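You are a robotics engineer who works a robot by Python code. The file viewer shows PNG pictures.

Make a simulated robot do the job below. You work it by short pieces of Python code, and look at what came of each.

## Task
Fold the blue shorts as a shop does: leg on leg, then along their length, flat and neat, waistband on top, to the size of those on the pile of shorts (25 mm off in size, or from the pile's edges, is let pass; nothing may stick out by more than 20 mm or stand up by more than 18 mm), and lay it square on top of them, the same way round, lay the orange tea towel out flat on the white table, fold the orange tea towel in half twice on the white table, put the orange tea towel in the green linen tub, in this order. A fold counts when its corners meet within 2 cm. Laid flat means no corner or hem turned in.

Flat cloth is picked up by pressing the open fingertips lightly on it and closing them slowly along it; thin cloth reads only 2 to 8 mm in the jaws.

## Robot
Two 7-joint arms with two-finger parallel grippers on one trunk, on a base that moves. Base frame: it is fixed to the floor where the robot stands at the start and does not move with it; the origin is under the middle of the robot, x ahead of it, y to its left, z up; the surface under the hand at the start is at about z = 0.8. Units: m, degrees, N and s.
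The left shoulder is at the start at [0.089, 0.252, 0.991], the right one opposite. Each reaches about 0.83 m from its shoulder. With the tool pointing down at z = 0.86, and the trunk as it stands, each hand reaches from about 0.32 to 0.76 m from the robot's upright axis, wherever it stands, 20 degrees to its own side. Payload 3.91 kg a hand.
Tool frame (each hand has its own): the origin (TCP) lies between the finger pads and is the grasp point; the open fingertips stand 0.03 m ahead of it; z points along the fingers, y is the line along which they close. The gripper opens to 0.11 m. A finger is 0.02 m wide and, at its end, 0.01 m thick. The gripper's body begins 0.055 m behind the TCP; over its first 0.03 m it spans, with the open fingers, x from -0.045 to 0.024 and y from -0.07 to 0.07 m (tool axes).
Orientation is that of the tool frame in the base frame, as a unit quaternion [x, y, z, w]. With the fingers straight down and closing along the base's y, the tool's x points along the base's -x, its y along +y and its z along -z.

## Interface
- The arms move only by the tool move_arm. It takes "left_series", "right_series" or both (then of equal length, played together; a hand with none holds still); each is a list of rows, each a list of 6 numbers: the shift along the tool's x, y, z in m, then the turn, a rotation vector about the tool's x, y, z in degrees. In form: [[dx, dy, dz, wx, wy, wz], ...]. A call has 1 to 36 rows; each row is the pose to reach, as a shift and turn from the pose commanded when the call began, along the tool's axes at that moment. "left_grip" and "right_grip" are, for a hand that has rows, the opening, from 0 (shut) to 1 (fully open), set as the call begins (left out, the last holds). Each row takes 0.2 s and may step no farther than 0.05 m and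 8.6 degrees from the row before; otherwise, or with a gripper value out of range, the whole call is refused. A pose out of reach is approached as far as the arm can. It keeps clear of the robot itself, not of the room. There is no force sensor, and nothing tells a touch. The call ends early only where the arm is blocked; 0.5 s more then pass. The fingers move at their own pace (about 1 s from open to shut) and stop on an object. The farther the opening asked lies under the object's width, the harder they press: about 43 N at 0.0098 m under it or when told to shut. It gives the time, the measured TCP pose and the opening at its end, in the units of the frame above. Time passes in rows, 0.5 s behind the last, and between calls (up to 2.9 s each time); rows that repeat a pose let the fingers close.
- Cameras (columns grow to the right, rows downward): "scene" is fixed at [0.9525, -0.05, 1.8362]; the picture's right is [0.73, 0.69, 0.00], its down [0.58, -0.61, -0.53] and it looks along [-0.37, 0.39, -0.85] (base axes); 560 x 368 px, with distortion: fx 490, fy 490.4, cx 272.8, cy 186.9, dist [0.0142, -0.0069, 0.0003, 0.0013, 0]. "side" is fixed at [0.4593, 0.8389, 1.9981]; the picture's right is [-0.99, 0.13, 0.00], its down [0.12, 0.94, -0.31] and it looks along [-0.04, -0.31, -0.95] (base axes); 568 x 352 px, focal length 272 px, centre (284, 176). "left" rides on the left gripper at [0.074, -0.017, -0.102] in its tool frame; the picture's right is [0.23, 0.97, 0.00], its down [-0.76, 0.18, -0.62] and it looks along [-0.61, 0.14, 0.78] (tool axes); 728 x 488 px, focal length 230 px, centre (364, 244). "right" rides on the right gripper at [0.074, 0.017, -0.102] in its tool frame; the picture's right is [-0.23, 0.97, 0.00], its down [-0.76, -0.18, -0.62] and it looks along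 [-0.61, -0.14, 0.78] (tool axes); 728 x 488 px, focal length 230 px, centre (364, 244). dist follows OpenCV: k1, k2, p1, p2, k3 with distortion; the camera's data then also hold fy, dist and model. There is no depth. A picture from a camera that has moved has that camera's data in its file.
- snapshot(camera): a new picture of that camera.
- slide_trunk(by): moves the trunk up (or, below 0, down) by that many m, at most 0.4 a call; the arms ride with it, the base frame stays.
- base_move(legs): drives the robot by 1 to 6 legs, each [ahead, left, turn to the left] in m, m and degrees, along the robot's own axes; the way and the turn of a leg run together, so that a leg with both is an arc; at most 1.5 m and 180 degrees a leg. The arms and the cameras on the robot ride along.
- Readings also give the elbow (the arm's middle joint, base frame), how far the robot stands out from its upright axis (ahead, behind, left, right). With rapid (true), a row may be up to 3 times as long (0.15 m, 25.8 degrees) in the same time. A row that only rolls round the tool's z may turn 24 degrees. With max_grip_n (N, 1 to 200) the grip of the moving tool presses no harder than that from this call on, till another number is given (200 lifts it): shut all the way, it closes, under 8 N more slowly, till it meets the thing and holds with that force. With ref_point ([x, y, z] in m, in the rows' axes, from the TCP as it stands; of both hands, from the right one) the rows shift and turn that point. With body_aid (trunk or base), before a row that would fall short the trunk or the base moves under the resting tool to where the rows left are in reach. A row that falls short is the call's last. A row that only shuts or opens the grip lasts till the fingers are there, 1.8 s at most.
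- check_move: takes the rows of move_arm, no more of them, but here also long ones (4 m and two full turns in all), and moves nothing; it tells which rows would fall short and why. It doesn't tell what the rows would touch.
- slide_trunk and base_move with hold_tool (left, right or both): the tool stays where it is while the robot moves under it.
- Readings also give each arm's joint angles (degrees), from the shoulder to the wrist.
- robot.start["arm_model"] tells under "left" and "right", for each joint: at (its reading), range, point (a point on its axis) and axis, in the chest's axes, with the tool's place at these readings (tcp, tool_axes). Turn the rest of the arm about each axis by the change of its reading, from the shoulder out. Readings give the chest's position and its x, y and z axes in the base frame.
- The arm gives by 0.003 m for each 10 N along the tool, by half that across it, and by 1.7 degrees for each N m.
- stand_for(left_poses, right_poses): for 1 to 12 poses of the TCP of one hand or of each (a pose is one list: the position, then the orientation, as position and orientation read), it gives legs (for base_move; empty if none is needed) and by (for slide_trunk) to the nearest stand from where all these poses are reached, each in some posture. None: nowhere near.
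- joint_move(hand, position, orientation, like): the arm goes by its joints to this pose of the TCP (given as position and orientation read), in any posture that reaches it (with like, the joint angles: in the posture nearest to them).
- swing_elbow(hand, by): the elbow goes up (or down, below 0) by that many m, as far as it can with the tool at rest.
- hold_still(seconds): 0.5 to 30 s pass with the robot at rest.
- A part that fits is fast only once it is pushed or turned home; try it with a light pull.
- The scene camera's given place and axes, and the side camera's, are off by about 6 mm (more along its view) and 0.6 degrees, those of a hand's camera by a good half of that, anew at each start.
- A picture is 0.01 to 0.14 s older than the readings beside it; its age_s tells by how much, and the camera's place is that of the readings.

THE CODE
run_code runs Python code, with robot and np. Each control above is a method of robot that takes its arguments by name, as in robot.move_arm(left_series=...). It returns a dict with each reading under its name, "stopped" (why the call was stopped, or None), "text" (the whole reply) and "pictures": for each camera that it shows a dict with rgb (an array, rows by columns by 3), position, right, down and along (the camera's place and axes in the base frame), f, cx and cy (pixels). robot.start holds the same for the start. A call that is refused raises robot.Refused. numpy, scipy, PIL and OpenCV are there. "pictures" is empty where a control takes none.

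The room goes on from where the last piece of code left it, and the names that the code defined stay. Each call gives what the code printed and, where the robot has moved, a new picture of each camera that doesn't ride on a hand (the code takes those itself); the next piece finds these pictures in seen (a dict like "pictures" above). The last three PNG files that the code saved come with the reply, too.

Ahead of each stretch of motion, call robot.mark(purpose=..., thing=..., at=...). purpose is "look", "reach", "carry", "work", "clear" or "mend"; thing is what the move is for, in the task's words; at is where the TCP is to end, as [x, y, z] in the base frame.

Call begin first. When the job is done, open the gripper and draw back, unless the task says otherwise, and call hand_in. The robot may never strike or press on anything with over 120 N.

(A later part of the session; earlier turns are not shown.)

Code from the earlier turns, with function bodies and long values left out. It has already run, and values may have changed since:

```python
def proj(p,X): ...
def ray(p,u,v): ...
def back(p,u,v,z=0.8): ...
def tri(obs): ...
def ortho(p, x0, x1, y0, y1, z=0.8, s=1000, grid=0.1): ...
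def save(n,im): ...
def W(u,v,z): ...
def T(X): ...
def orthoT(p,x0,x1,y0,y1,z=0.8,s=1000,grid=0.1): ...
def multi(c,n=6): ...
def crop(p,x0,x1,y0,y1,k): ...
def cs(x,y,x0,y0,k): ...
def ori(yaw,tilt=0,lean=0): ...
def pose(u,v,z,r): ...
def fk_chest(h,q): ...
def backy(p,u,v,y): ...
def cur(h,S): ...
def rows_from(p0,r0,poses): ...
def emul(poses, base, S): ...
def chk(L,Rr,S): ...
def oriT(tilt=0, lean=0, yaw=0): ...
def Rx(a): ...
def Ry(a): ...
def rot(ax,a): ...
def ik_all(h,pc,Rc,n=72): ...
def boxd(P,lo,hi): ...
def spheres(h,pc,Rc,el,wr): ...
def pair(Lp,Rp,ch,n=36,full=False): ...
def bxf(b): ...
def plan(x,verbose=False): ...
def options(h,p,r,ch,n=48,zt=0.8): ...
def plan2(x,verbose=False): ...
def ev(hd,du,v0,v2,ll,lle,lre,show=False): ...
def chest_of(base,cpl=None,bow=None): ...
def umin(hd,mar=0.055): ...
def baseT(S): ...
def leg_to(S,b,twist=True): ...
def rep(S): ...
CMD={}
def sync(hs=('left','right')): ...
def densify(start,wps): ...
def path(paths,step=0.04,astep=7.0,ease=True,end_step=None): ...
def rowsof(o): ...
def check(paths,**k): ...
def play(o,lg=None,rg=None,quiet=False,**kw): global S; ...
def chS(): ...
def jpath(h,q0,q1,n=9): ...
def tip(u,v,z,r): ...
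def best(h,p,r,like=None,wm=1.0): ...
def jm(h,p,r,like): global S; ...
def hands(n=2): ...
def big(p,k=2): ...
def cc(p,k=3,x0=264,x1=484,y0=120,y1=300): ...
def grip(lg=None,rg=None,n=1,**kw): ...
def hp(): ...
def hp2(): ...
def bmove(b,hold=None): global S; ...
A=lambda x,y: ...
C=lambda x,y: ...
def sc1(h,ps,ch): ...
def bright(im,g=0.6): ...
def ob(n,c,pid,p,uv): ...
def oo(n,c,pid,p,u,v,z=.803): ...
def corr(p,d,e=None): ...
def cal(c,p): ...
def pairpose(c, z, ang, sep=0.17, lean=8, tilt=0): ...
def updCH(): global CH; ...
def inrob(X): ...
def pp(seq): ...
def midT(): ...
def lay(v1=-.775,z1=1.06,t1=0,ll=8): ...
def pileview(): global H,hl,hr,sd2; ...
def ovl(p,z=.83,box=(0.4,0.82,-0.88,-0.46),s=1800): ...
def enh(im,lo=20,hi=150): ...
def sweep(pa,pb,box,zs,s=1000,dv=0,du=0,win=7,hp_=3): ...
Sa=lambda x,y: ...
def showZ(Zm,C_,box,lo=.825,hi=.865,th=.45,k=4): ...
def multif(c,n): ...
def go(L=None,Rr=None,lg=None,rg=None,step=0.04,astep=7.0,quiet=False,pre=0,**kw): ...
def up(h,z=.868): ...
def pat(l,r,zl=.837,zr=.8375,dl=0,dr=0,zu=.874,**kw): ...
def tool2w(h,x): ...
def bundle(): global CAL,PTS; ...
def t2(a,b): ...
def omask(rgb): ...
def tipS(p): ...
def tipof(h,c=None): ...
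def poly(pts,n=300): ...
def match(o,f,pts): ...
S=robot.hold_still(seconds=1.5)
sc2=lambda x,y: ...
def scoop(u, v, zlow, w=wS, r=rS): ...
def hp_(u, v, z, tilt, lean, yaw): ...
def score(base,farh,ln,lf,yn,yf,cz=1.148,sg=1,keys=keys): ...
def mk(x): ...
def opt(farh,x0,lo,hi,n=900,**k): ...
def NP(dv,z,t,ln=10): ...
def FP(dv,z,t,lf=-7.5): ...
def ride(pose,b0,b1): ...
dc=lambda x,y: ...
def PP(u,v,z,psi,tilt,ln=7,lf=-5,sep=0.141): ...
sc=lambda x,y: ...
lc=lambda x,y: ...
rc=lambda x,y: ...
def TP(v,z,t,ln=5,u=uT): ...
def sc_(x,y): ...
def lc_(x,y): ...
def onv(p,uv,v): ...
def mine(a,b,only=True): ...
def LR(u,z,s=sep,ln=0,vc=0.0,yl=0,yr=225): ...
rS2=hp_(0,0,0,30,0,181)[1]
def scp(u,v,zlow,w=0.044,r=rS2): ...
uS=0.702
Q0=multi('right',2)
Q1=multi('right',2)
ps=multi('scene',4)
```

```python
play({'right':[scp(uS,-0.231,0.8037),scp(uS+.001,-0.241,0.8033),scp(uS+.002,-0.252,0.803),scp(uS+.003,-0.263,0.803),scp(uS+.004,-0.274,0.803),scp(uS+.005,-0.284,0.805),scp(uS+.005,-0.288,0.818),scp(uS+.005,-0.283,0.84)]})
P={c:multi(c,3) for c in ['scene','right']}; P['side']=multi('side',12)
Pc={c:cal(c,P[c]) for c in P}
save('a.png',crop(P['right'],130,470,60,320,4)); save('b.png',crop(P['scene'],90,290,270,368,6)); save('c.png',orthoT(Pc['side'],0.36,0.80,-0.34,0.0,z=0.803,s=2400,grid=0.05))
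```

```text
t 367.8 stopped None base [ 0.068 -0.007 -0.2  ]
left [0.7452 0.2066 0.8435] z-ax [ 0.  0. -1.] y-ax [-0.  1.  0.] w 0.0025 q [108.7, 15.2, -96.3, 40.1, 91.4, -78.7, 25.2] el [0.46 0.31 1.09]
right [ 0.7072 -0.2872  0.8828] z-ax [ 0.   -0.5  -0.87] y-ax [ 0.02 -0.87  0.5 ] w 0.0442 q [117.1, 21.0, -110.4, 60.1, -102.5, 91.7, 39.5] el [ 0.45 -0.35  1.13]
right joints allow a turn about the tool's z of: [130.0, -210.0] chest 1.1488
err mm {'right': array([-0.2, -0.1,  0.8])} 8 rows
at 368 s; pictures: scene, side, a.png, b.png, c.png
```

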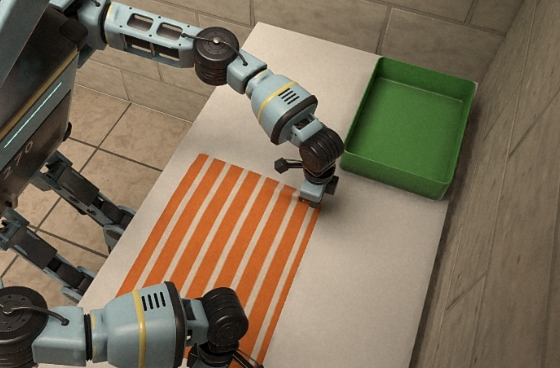

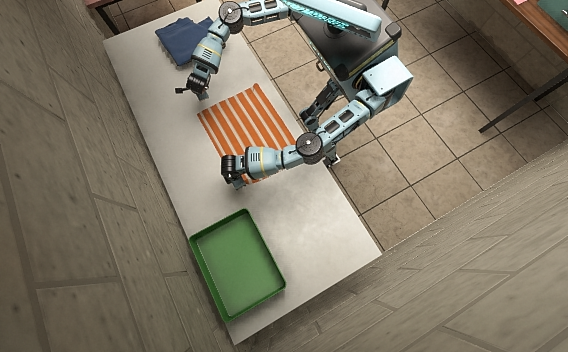

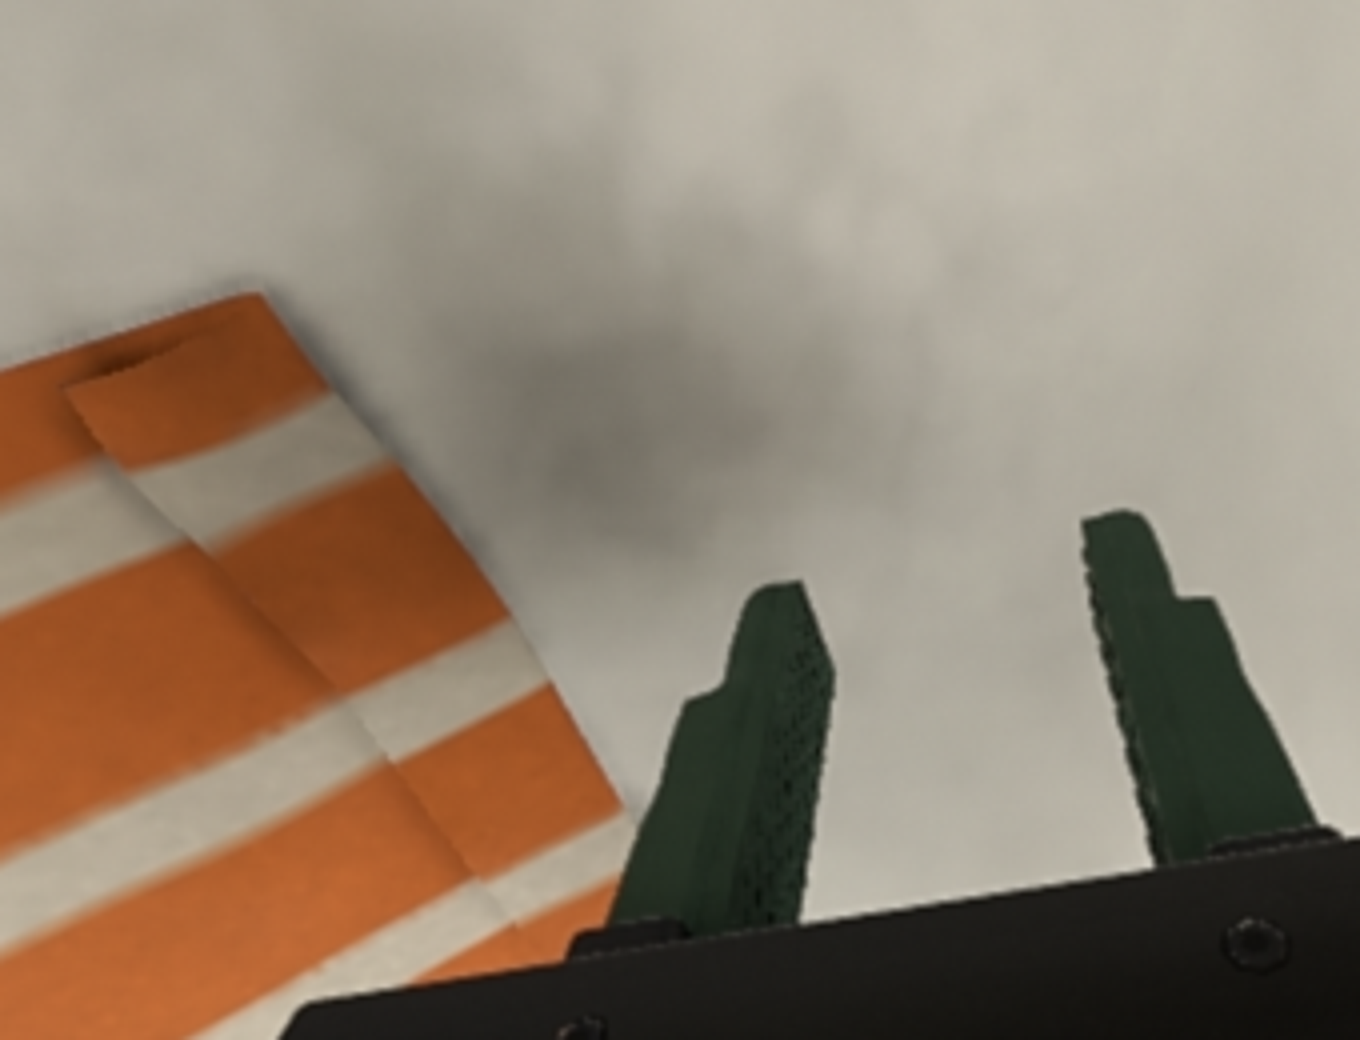

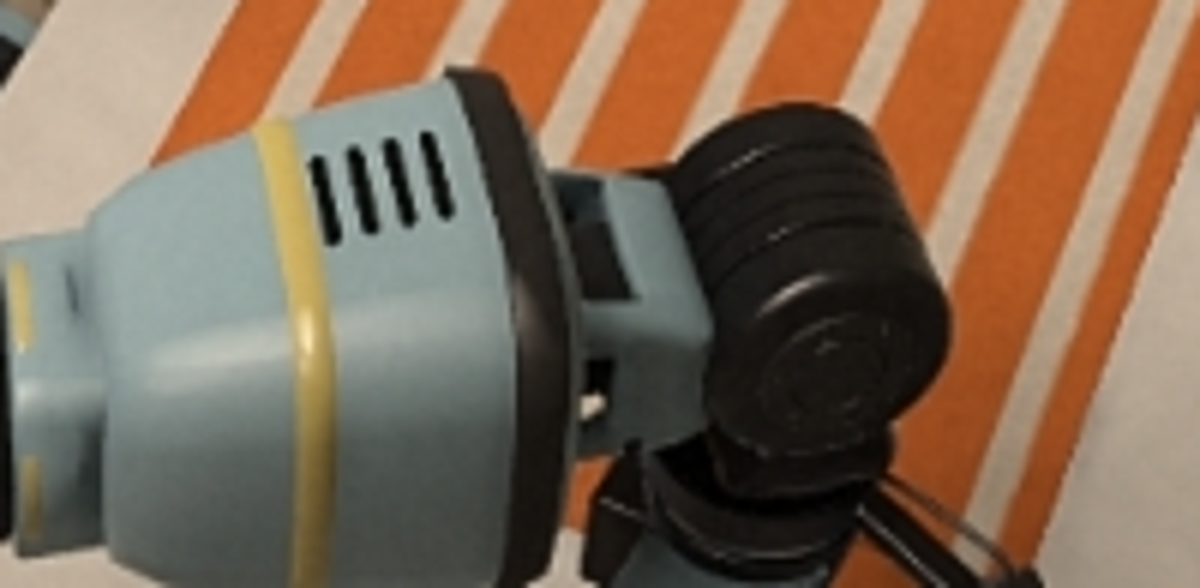

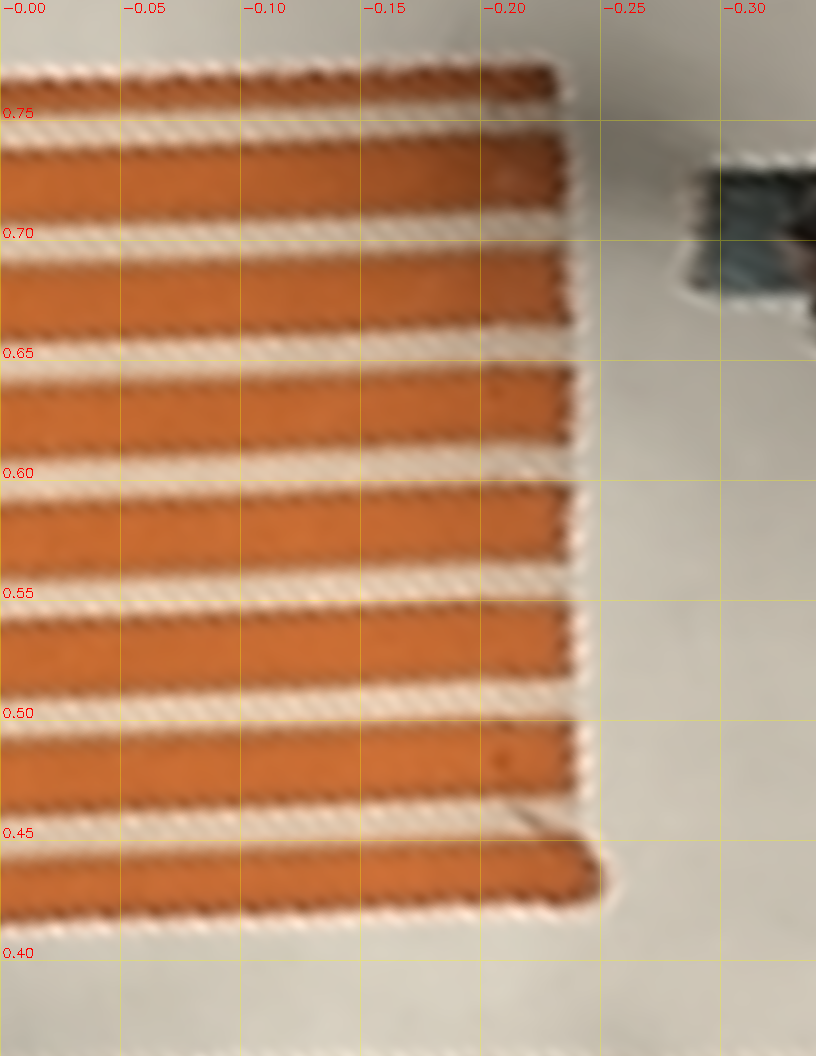

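```python
robot.mark(purpose='mend',thing='orange tea towel',at=list(hp_(0.44,-0.228,0.81,0,0,205)[0]))
go(None,[hp_(0.58,-0.26,0.87,12,0,192),hp_(0.442,-0.228,0.858,0,0,205)],step=0.04)
P={c:multi(c,3) for c in ['scene','right']}; P['side']=multi('side',12)
Pc={c:cal(c,P[c]) for c in P}
save('a.png',crop(P['right'],260,460,90,260,6)); save('b.png',crop(P['scene'],60,200,280,368,8)); save('c.png',crop(P['side'],220,290,55,125,14))
```

```text
t 369.8 stopped None base [ 0.068 -0.007 -0.2  ]
left [0.7451 0.2065 0.8438] z-ax [ 0.  0. -1.] y-ax [-0.  1.  0.] w 0.0025 q [108.9, 15.3, -96.3, 40.3, 91.4, -78.8, 25.3] el [0.46 0.31 1.09]
right [ 0.441  -0.2275  0.8888] z-ax [ 0. -0. -1.] y-ax [ 0.42 -0.91  0.  ] w 0.0442 q [119.3, 55.5, -105.6, 132.3, -98.1, 79.3, 52.4] el [ 0.35 -0.51  1.14]
right joints allow a turn about the tool's z of: [120.0, -220.0] chest 1.1481
err mm {'right': array([-1. ,  0.5,  0.8])} 8 rows
at 370 s; pictures: scene, side, a.png, b.png, c.png
```

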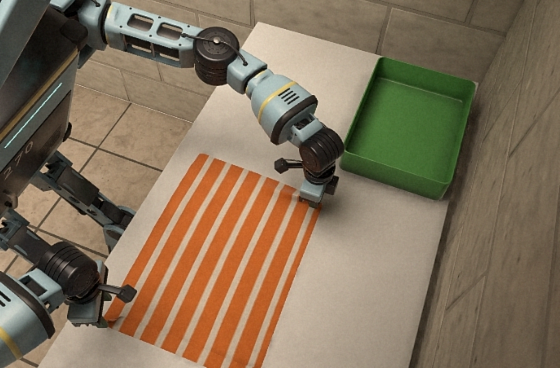

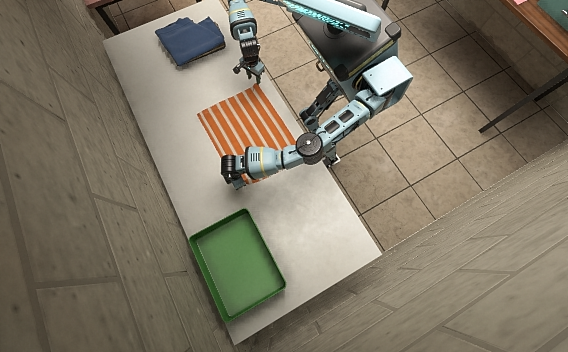

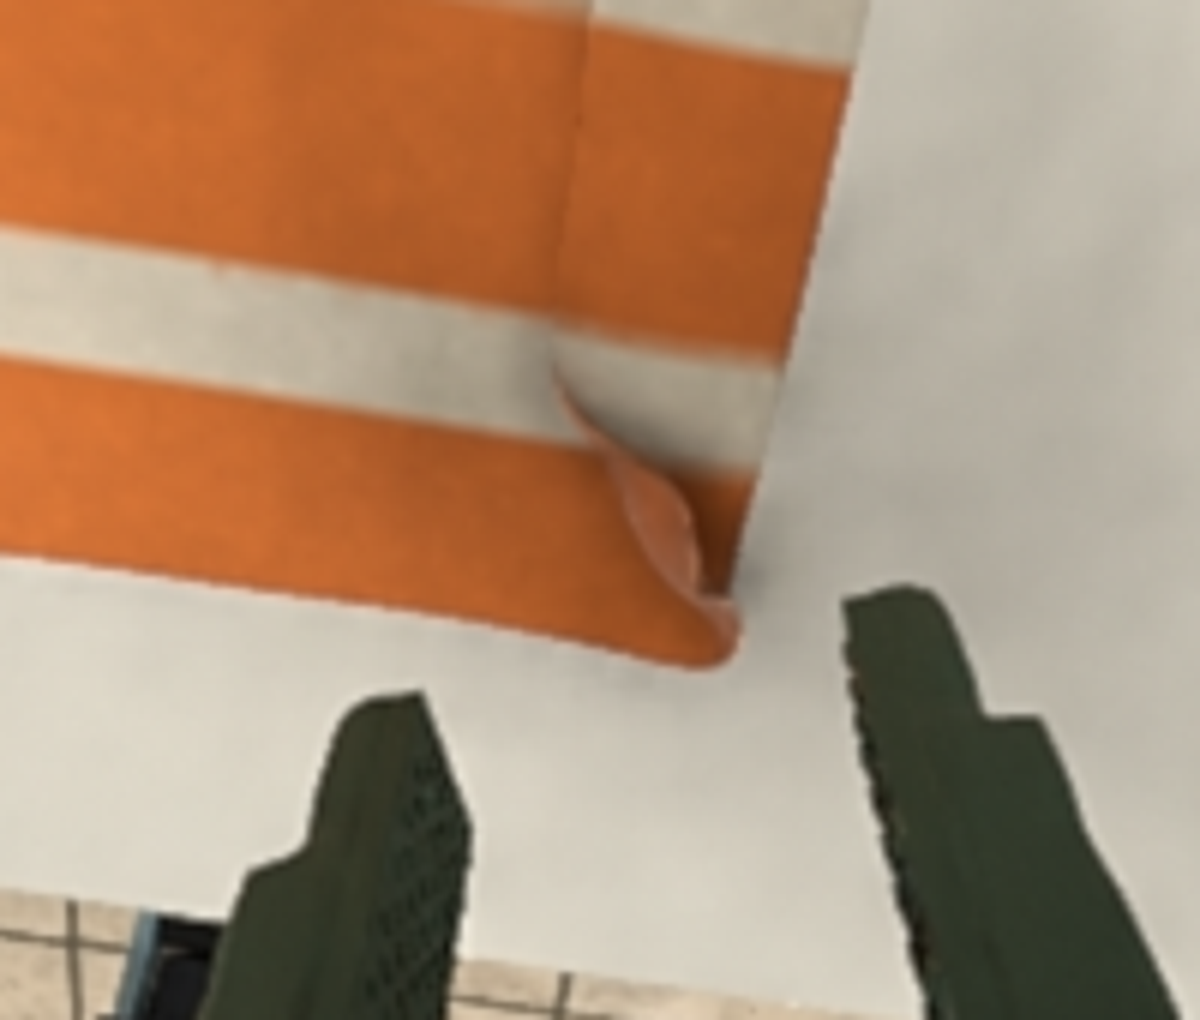

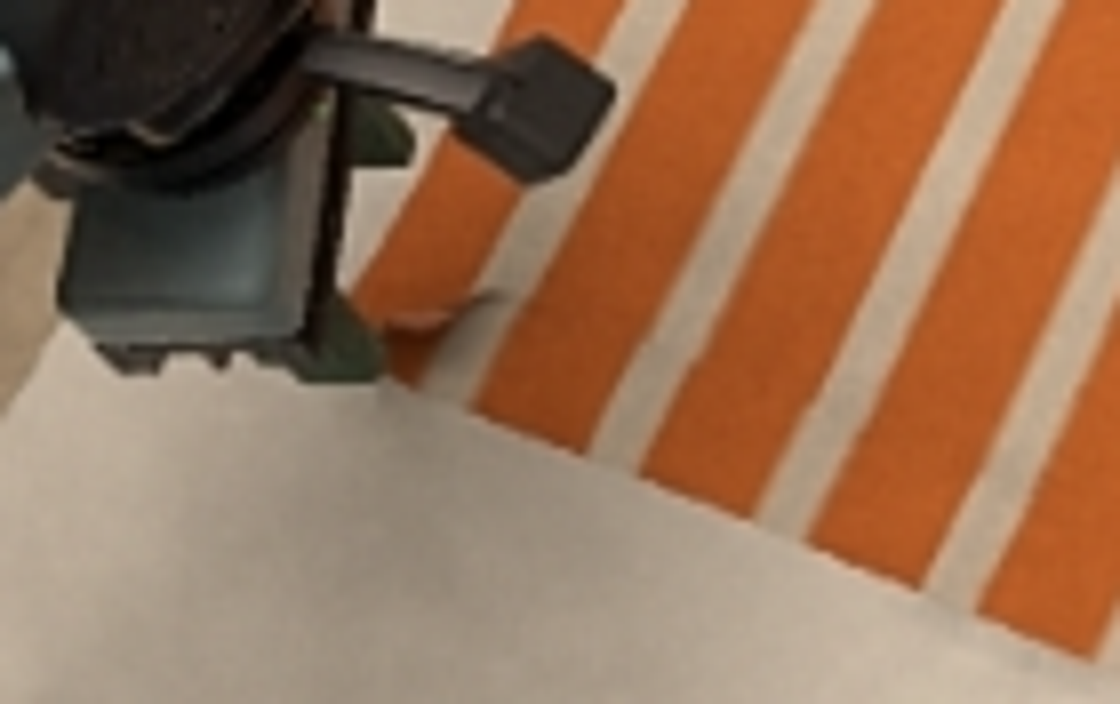

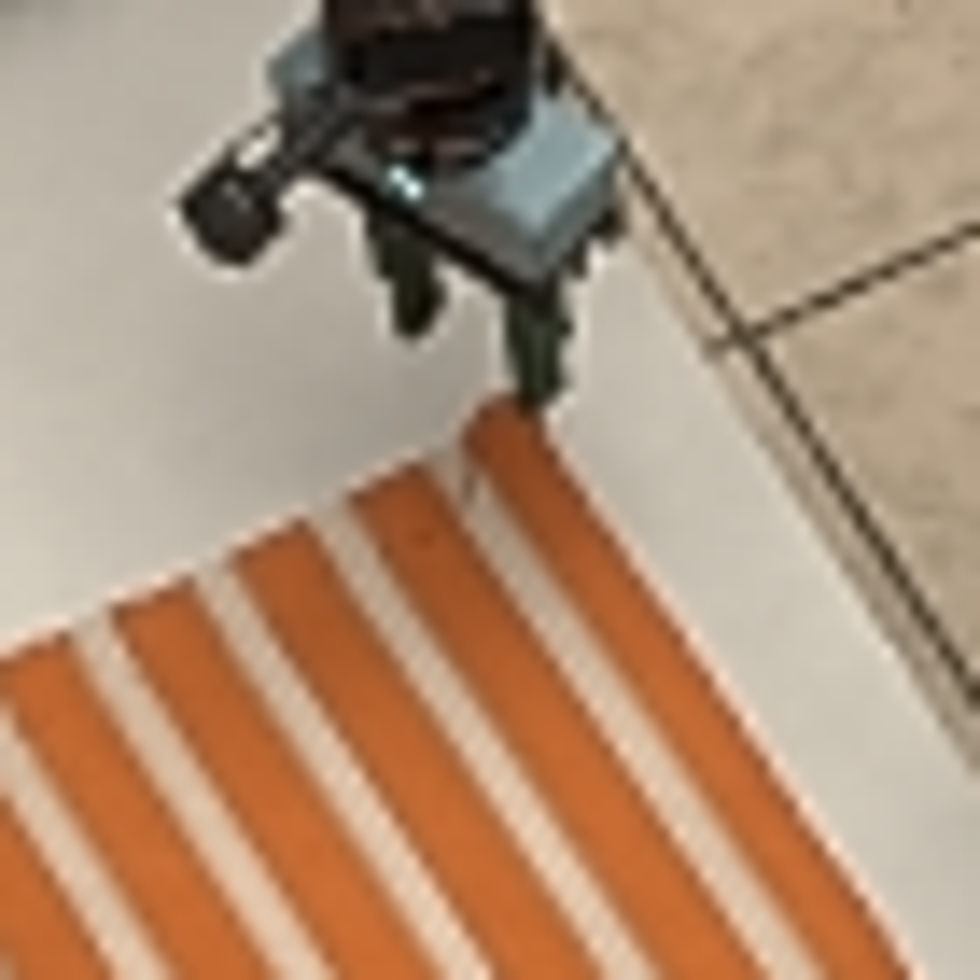

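```python
rc=lambda x,y:(Pc['right'],*cs(x,y,260,90,6)); sc=lambda x,y:(Pc['scene'],*cs(x,y,60,280,8))
for a,b in [((690,518),(425,325)),((690,518),(405,328)),((555,365),(497,296)),((702,595),(385,328)),((735,605),(372,335))]:
    X,e=tri([rc(*a),sc(*b)]); print(a,b,T(X).round(4),np.round(e,1).tolist())
for a in [(700,668),(740,630),(555,340),(780,380),(0,555),(690,518)]:
    print(a,[T(back(Pc['right'],*cs(*a,260,90,6),z)).round(4)[:2].tolist() for z in (0.802,0.81,0.825)])
```

```text
(690, 518) (425, 325) [ 0.4565 -0.2316  0.8324] [[-0.0, 0.3], [0.1, 0.0]]
(690, 518) (405, 328) [ 0.4512 -0.2329  0.8245] [[-0.4, 3.1], [1.0, 0.4]]
(555, 365) (497, 296) [ 0.4631 -0.2139  0.8123] [[0.5, 2.3], [0.8, 0.0]]
(702, 595) (385, 328) [ 0.4462 -0.2357  0.8298] [[-0.0, 0.1], [-0.0, -0.0]]
(735, 605) (372, 335) [ 0.4467 -0.2393  0.8339] [[-0.3, 1.1], [0.3, 0.2]]
(700, 668) [[0.4219, -0.2427], [0.426, -0.2413], [0.4338, -0.2387]]
(740, 630) [[0.4293, -0.2471], [0.4331, -0.2455], [0.4403, -0.2425]]
(555, 340) [[0.4647, -0.2129], [0.467, -0.2127], [0.4713, -0.2125]]
(780, 380) [[0.4657, -0.243], [0.4679, -0.2416], [0.4722, -0.239]]
(0, 555) [[0.4195, -0.1398], [0.4237, -0.1428], [0.4317, -0.1484]]
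(690, 518) [[0.4447, -0.2357], [0.4479, -0.2346], [0.4538, -0.2326]]
at 370 s; pictures: none, as the robot has not moved
```

```python
go(None,[hp_(0.451,-0.229,0.835,0,0,216),hp_(0.4515,-0.2285,0.8095,0,0,217)],step=0.02,quiet=True)
Q0=multi('right',1)
grip(None,0.0,1,max_grip_n=25); rep(S)
Q1=multi('right',1)
save('a.png',np.hstack([crop(Q0,280,460,110,290,4),crop(Q1,280,460,110,290,4)]))
```

```text
t 373.3 stopped None base [ 0.068 -0.007 -0.2  ]
left [0.7452 0.2064 0.8436] z-ax [ 0.  0. -1.] y-ax [-0.  1.  0.] w 0.0025 q [108.8, 15.3, -96.3, 40.3, 91.4, -78.7, 25.3] el [0.46 0.31 1.09]
right [ 0.4511 -0.2283  0.8402] z-ax [-0. -0. -1.] y-ax [ 0.6 -0.8  0. ] w 0.0019 q [113.5, 53.6, -108.3, 127.5, -104.5, 75.1, 39.3] el [ 0.35 -0.51  1.12]
right joints allow a turn about the tool's z of: [130.0, -210.0] chest 1.1481
at 373 s; pictures: scene, side, a.png
```

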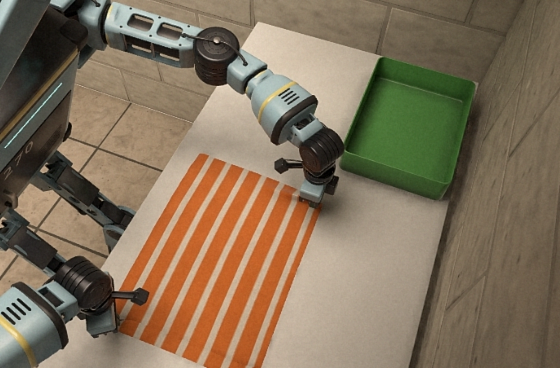

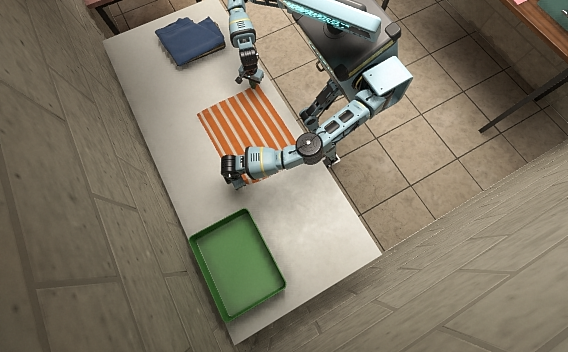

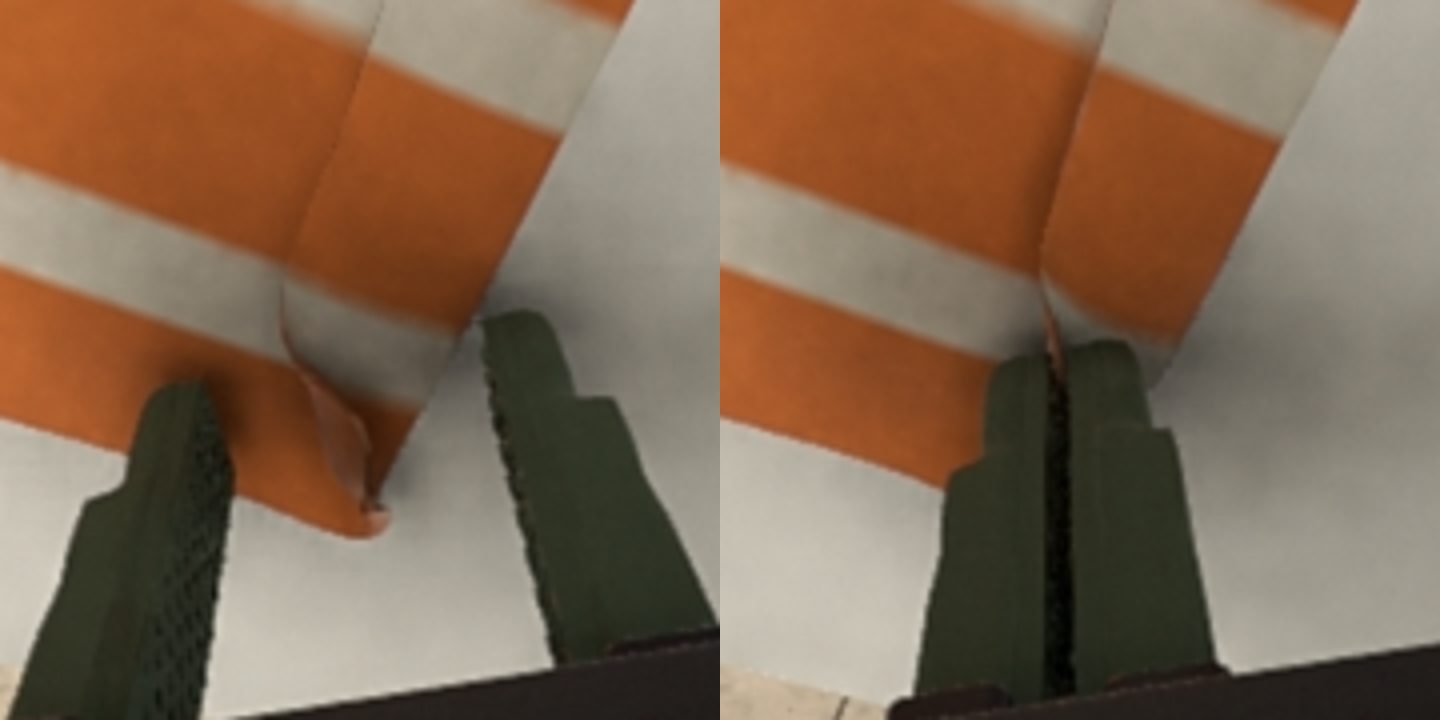

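```python
foot=np.array([0.6606,-0.1067]); dn=np.array([-0.813,-0.583])
def peel(th,yaw,rad=0.262,tl=0):
    q=foot+rad*np.cos(np.radians(th))*dn; return tip(q[0],q[1],0.801+rad*np.sin(np.radians(th)),oriT(tl,0,yaw))
Rw=[tip(0.449,-0.245,0.835,oriT(0,0,198)),peel(17,168),peel(35,142),peel(58,130)]
print([round(float(pair(CMD['left'],b,chS())),3) for b in Rw],[tipof('right',b).round(3) for b in Rw])
robot.mark(purpose='mend',thing='orange tea towel',at=list(Rw[-1][0]))
go(None,Rw,step=0.03,astep=8)
P={c:multi(c,3) for c in ['scene','right']}; P['side']=multi('side',6)
Pc={c:cal(c,P[c]) for c in P}
save('a.png',big(P['right'],2)); save('b.png',crop(P['scene'],60,330,140,368,4)); save('c.png',crop(P['side'],180,320,55,195,7))
```

```text
[0.044, 0.044, 0.044, 0.044] [array([ 0.449, -0.245,  0.835]), array([ 0.457, -0.253,  0.878]), array([ 0.486, -0.232,  0.951]), array([ 0.548, -0.188,  1.023])]
t 376.6 stopped None base [ 0.068 -0.008 -0.2  ]
left [0.7452 0.2062 0.8436] z-ax [ 0.  0. -1.] y-ax [-0.  1.  0.] w 0.0025 q [108.8, 15.3, -96.3, 40.2, 91.4, -78.7, 25.3] el [0.46 0.31 1.09]
right [ 0.5474 -0.1874  1.0541] z-ax [ 0.  0. -1.] y-ax [-0.76 -0.65 -0.  ] w 0.0019 q [133.7, 41.3, -93.8, 106.4, -75.7, 93.4, 114.9] el [ 0.39 -0.45  1.22]
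right joints allow a turn about the tool's z of: [60.0, -290.0] chest 1.1486
err mm {'right': array([-0.3,  0.3,  0.9])} 14 rows
at 377 s; pictures: scene, side, a.png, b.png, c.png
```

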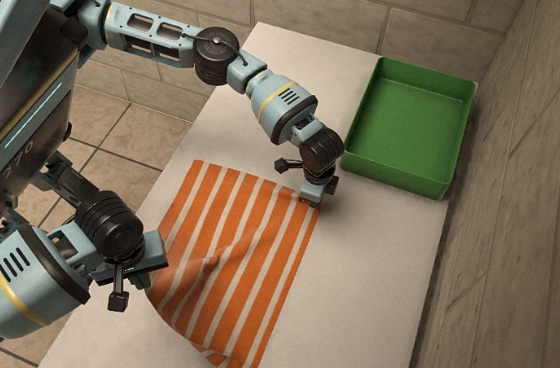

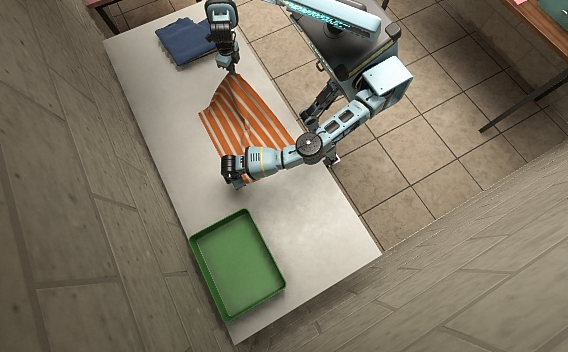

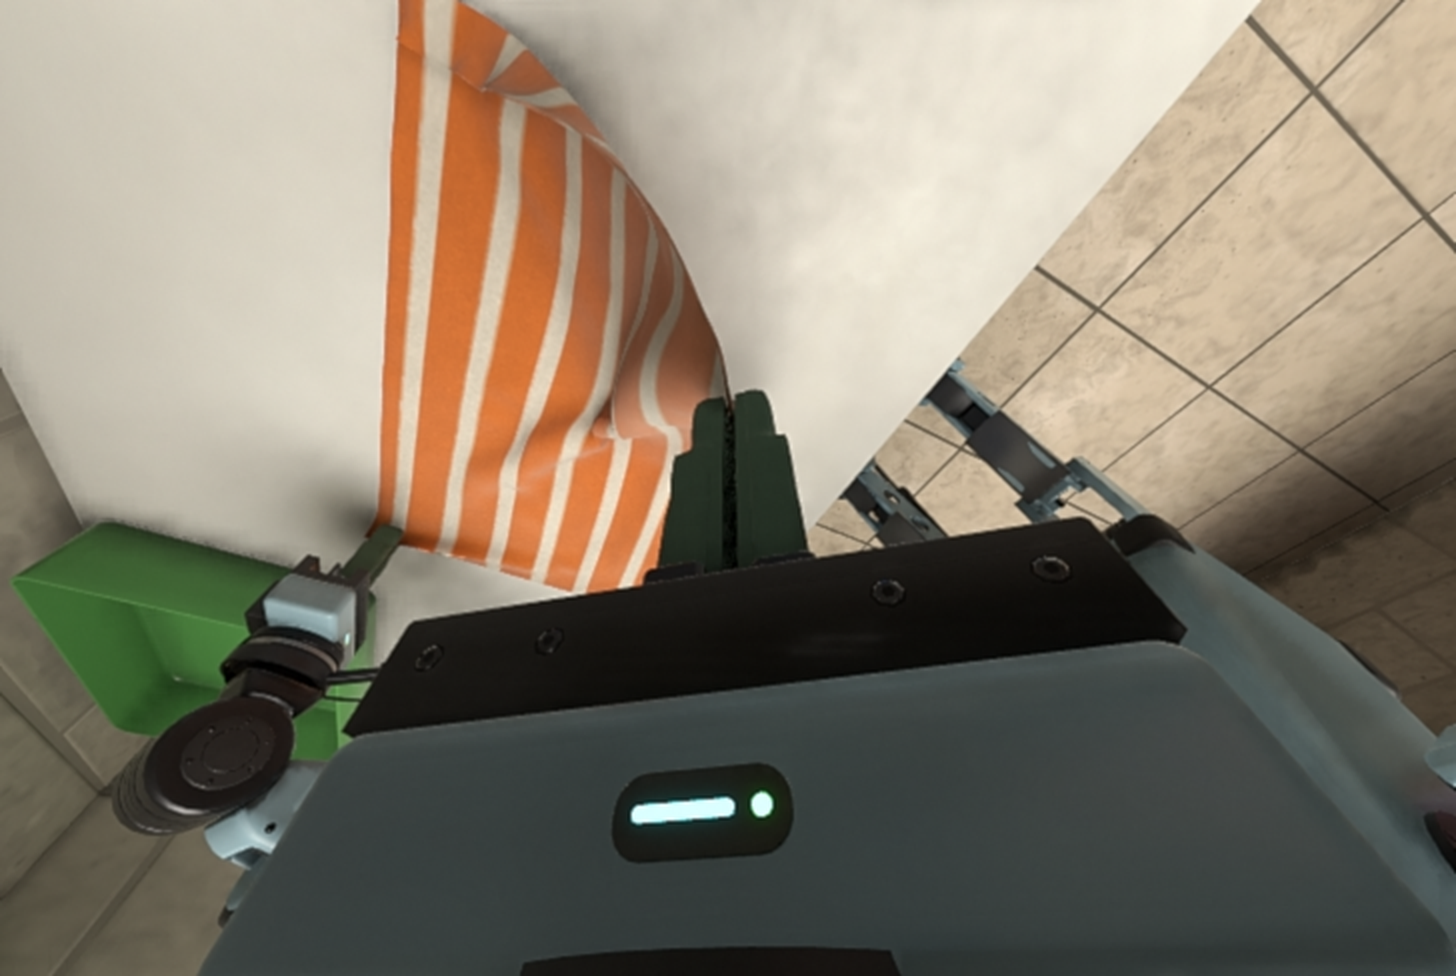

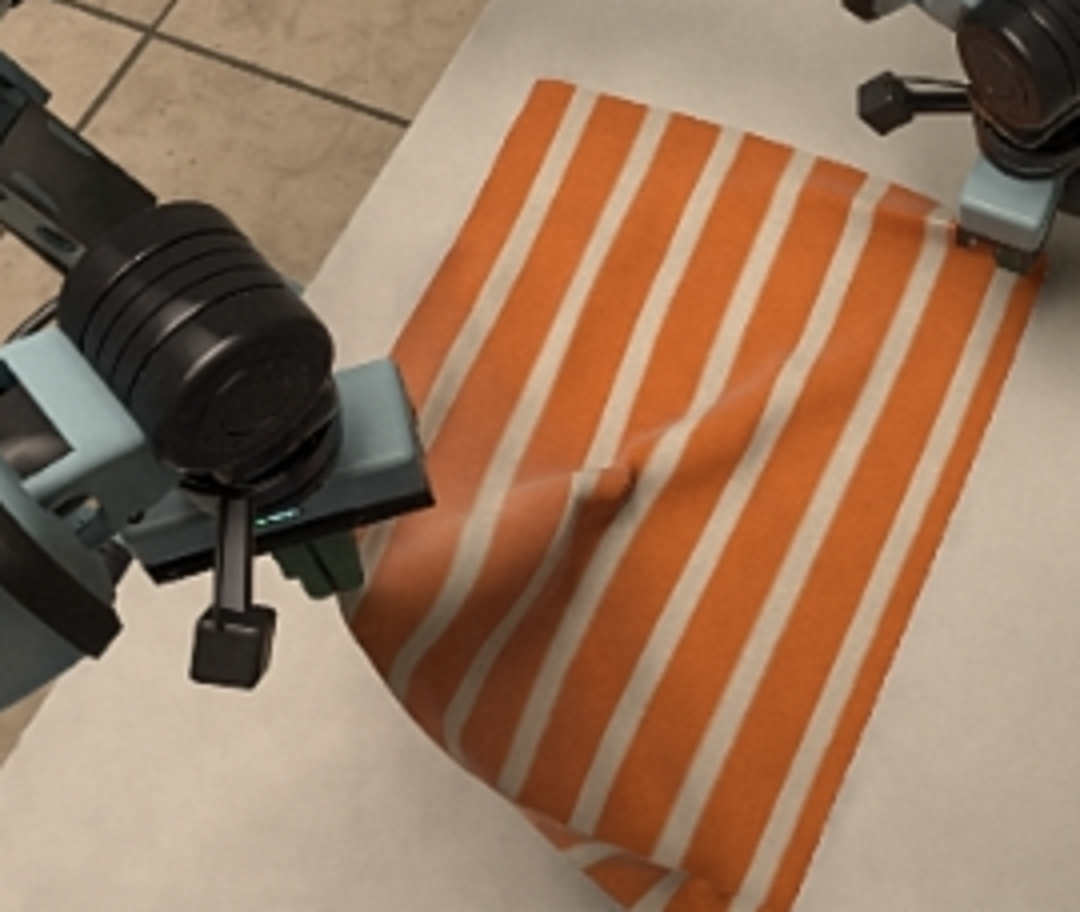

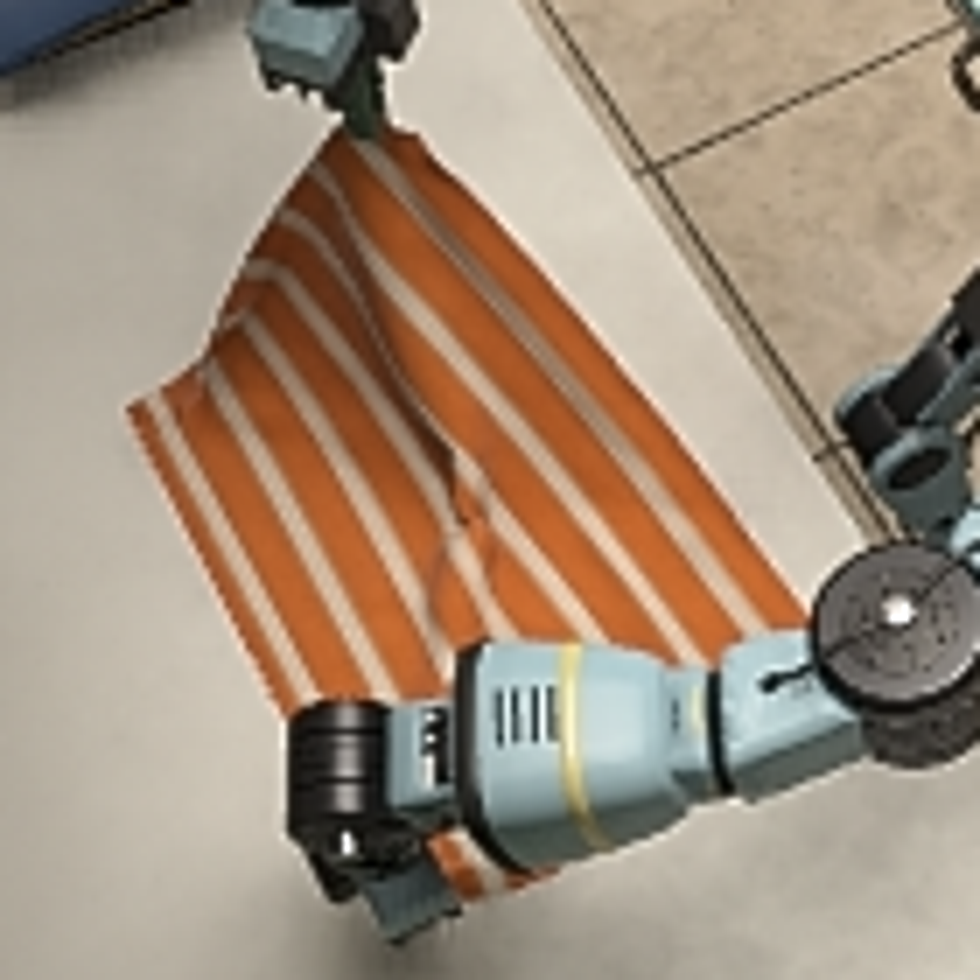

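```python
Rw=[peel(38,134,0.266,10),peel(18,138,0.268,25),tip(0.447,-0.262,0.818,oriT(36,0,140))]
print([round(float(pair(CMD['left'],b,chS())),3) for b in Rw],[sc1('right',b,chS())[0] for b in Rw])
robot.mark(purpose='mend',thing='orange tea towel',at=list(Rw[-1][0]))
go(None,Rw,step=0.028,astep=7)
P={c:multi(c,3) for c in ['scene','right']}; P['side']=multi('side',6)
Pc={c:cal(c,P[c]) for c in P}
save('a.png',big(P['right'],2)); save('b.png',crop(P['scene'],60,330,140,368,4)); save('c.png',orthoT(Pc['scene'],0.34,0.80,-0.32,0.32,z=0.802,s=1800,grid=0.05))
```

```text
[0.044, 0.011, 0.023] [np.float64(0.051), np.float64(0.011), np.float64(0.023)]
t 379.7 stopped None base [ 0.068 -0.007 -0.2  ]
left [0.7452 0.2066 0.8436] z-ax [ 0.  0. -1.] y-ax [-0.  1.  0.] w 0.0026 q [108.8, 15.3, -96.3, 40.2, 91.4, -78.7, 25.3] el [0.46 0.31 1.09]
right [ 0.4355 -0.2754  0.843 ] z-ax [ 0.38  0.45 -0.81] y-ax [-0.52 -0.62 -0.59] w 0.0019 q [99.9, 84.9, -105.8, 136.9, -122.8, 34.0, 101.5] el [ 0.19 -0.58  1.12]
right joints allow a turn about the tool's z of: [70.0, -280.0] chest 1.1486
err mm {'right': array([-0.2,  0.1,  0.7])} 11 rows
at 380 s; pictures: scene, side, a.png, b.png, c.png
```

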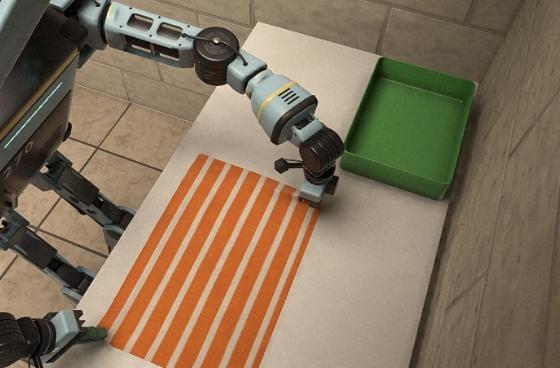

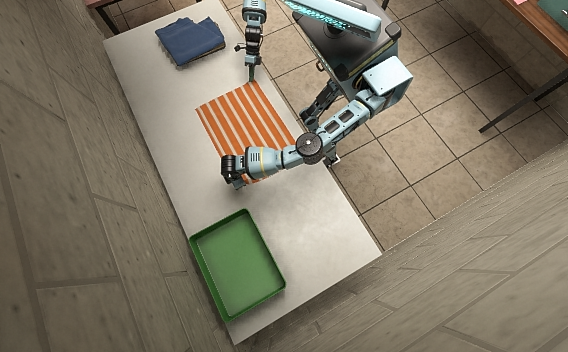

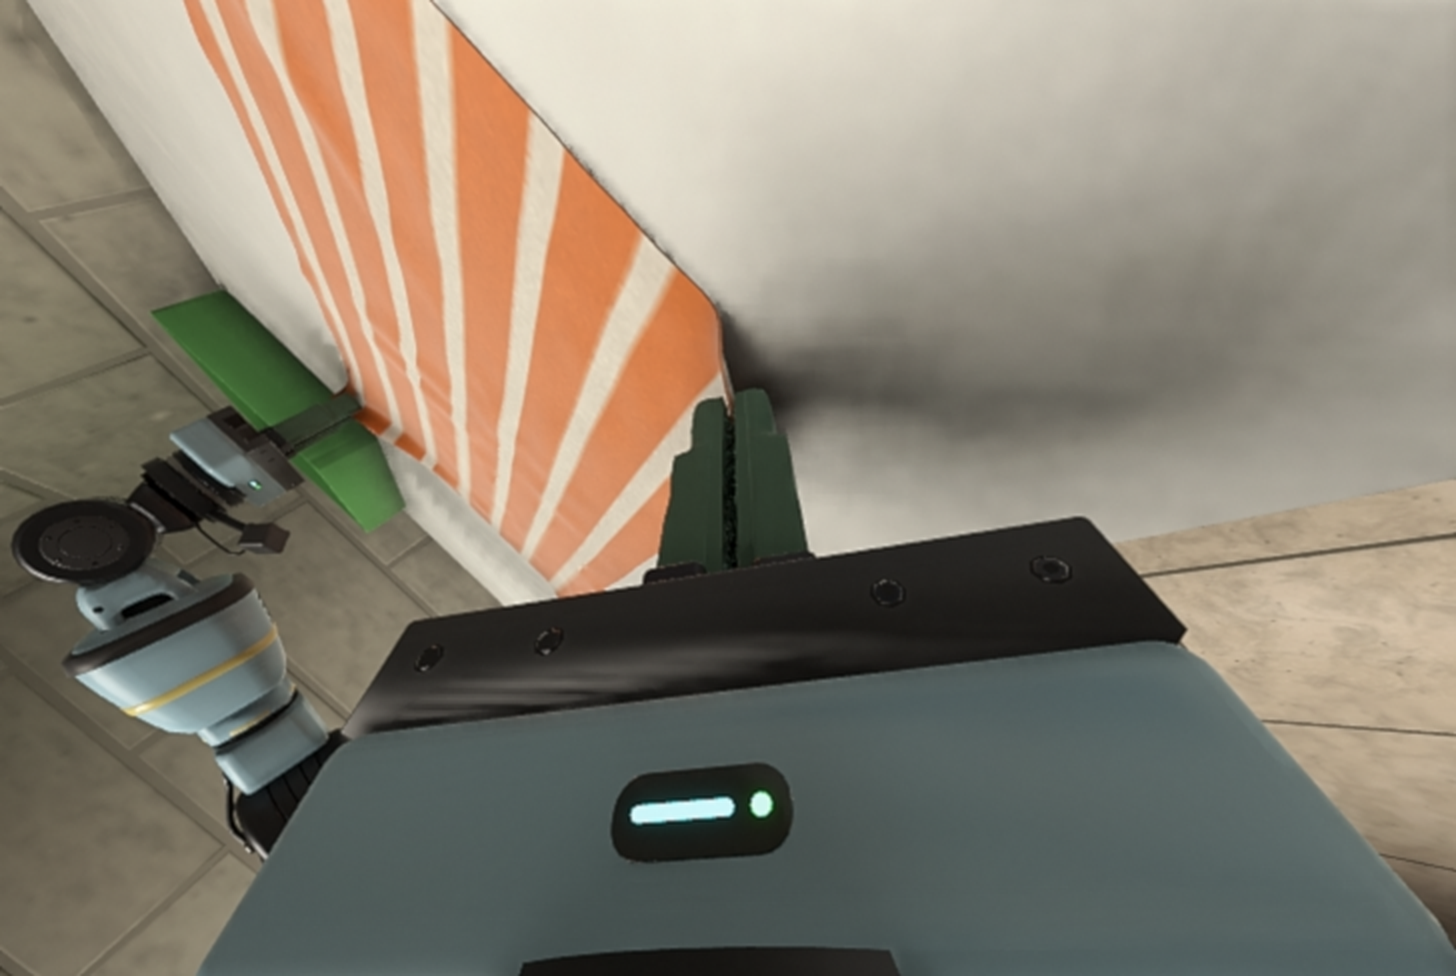

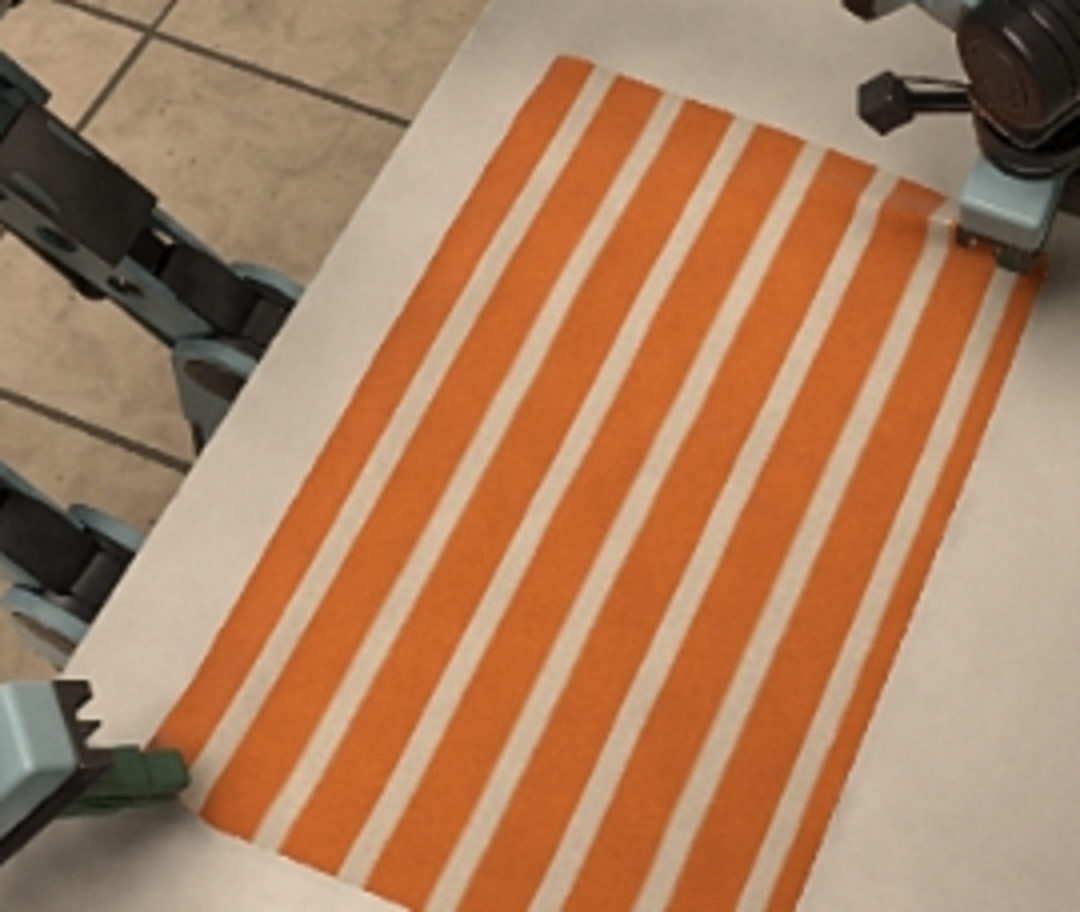

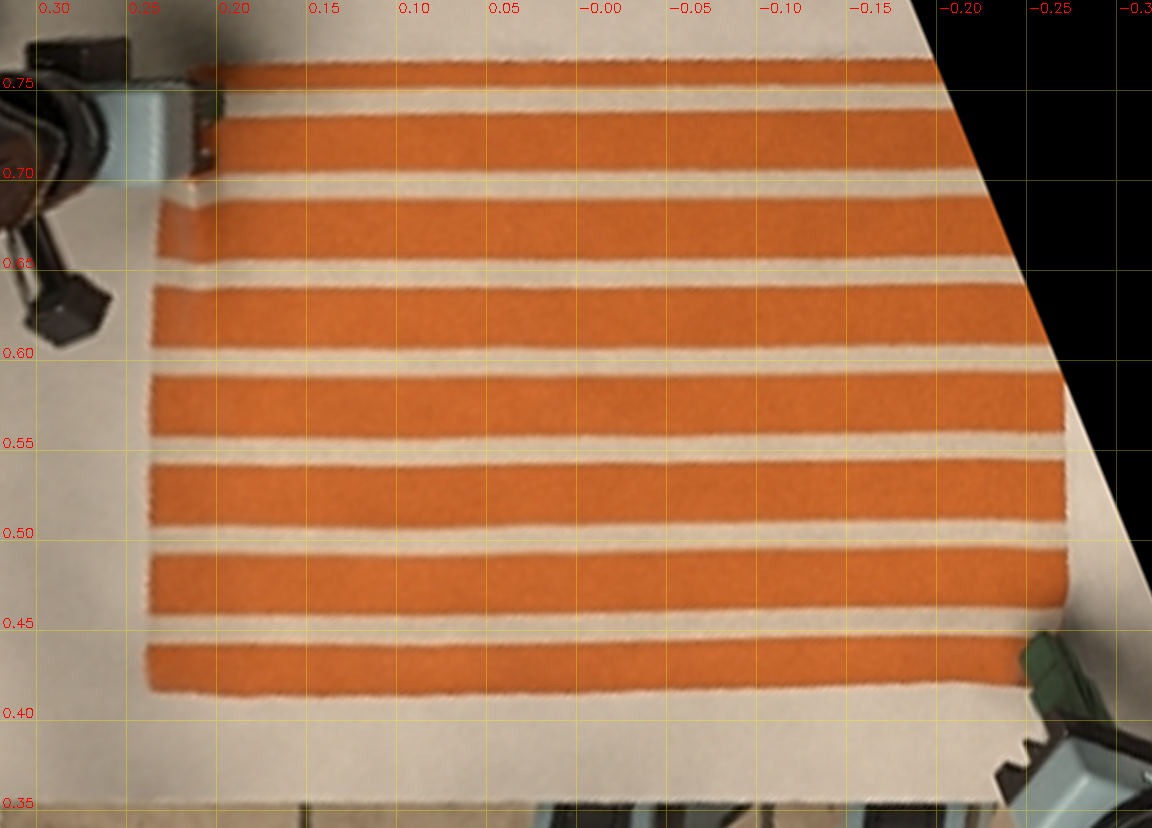

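```python
robot.mark(purpose='clear',thing='orange tea towel',at=list(tip(0.59,-0.25,0.87,oriT(0,0,270))[0]))
rr=CMD['right'][1]
play({'left':[hp_(0.746,0.207,0.813,0,0,0),hp_(0.746,0.210,0.813,0,0,0),hp_(0.746,0.216,0.813,0,0,0),hp_(0.746,0.220,0.822,0,0,0)],
      'right':[tip(0.446,-0.263,0.816,rr),tip(0.441,-0.269,0.815,rr),tip(0.431,-0.281,0.817,rr),tip(0.424,-0.289,0.83,oriT(32,0,143))]},lg=0.2,rg=0.16,quiet=True)
Lw=[hp_(0.742,0.222,0.85,0,0,-14),tip(0.68,0.222,0.875,oriT(0,0,-50)),tip(0.592,0.218,0.862,oriT(0,0,-90))]
Rw=[tip(0.432,-0.288,0.862,oriT(20,0,160)),tip(0.50,-0.272,0.88,oriT(6,0,212)),tip(0.594,-0.252,0.862,oriT(0,0,270))]
go(Lw,Rw,lg=0.47,rg=0.47,step=0.04,astep=8)
P={c:multi(c,4) for c in ['scene','left','right']}; P['side']=multi('side',12)
Pc={c:cal(c,P[c]) for c in P}
save('a.png',np.vstack([P['left']['rgb'],P['right']['rgb']])); save('b.png',orthoT(Pc['side'],0.34,0.80,-0.32,0.32,z=0.802,s=1800,grid=0.05)); save('c.png',orthoT(Pc['scene'],0.34,0.80,-0.32,0.32,z=0.802,s=1800,grid=0.05))
```

```text
t 385.1 stopped None base [ 0.068 -0.008 -0.2  ]
left [0.5909 0.2178 0.8922] z-ax [ 0.  0. -1.] y-ax [1. 0. 0.] w 0.0516 q [114.9, 43.0, -97.4, 99.0, 87.3, -81.7, -33.7] el [0.4  0.45 1.13]
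right [ 0.5931 -0.2517  0.8928] z-ax [ 0.  0. -1.] y-ax [1. 0. 0.] w 0.0518 q [116.6, 46.0, -99.7, 98.5, -91.4, 80.5, -37.4] el [ 0.39 -0.47  1.13]
left joints allow a turn about the tool's z of: [130.0, -200.0] | right joints allow a turn about the tool's z of: [210.0, -130.0] chest 1.1481
err mm {'left': array([-1.1, -0.2,  0.2]), 'right': array([-0.9,  0.3,  0.8])} 18 rows
at 385 s; pictures: scene, side, a.png, b.png, c.png
```

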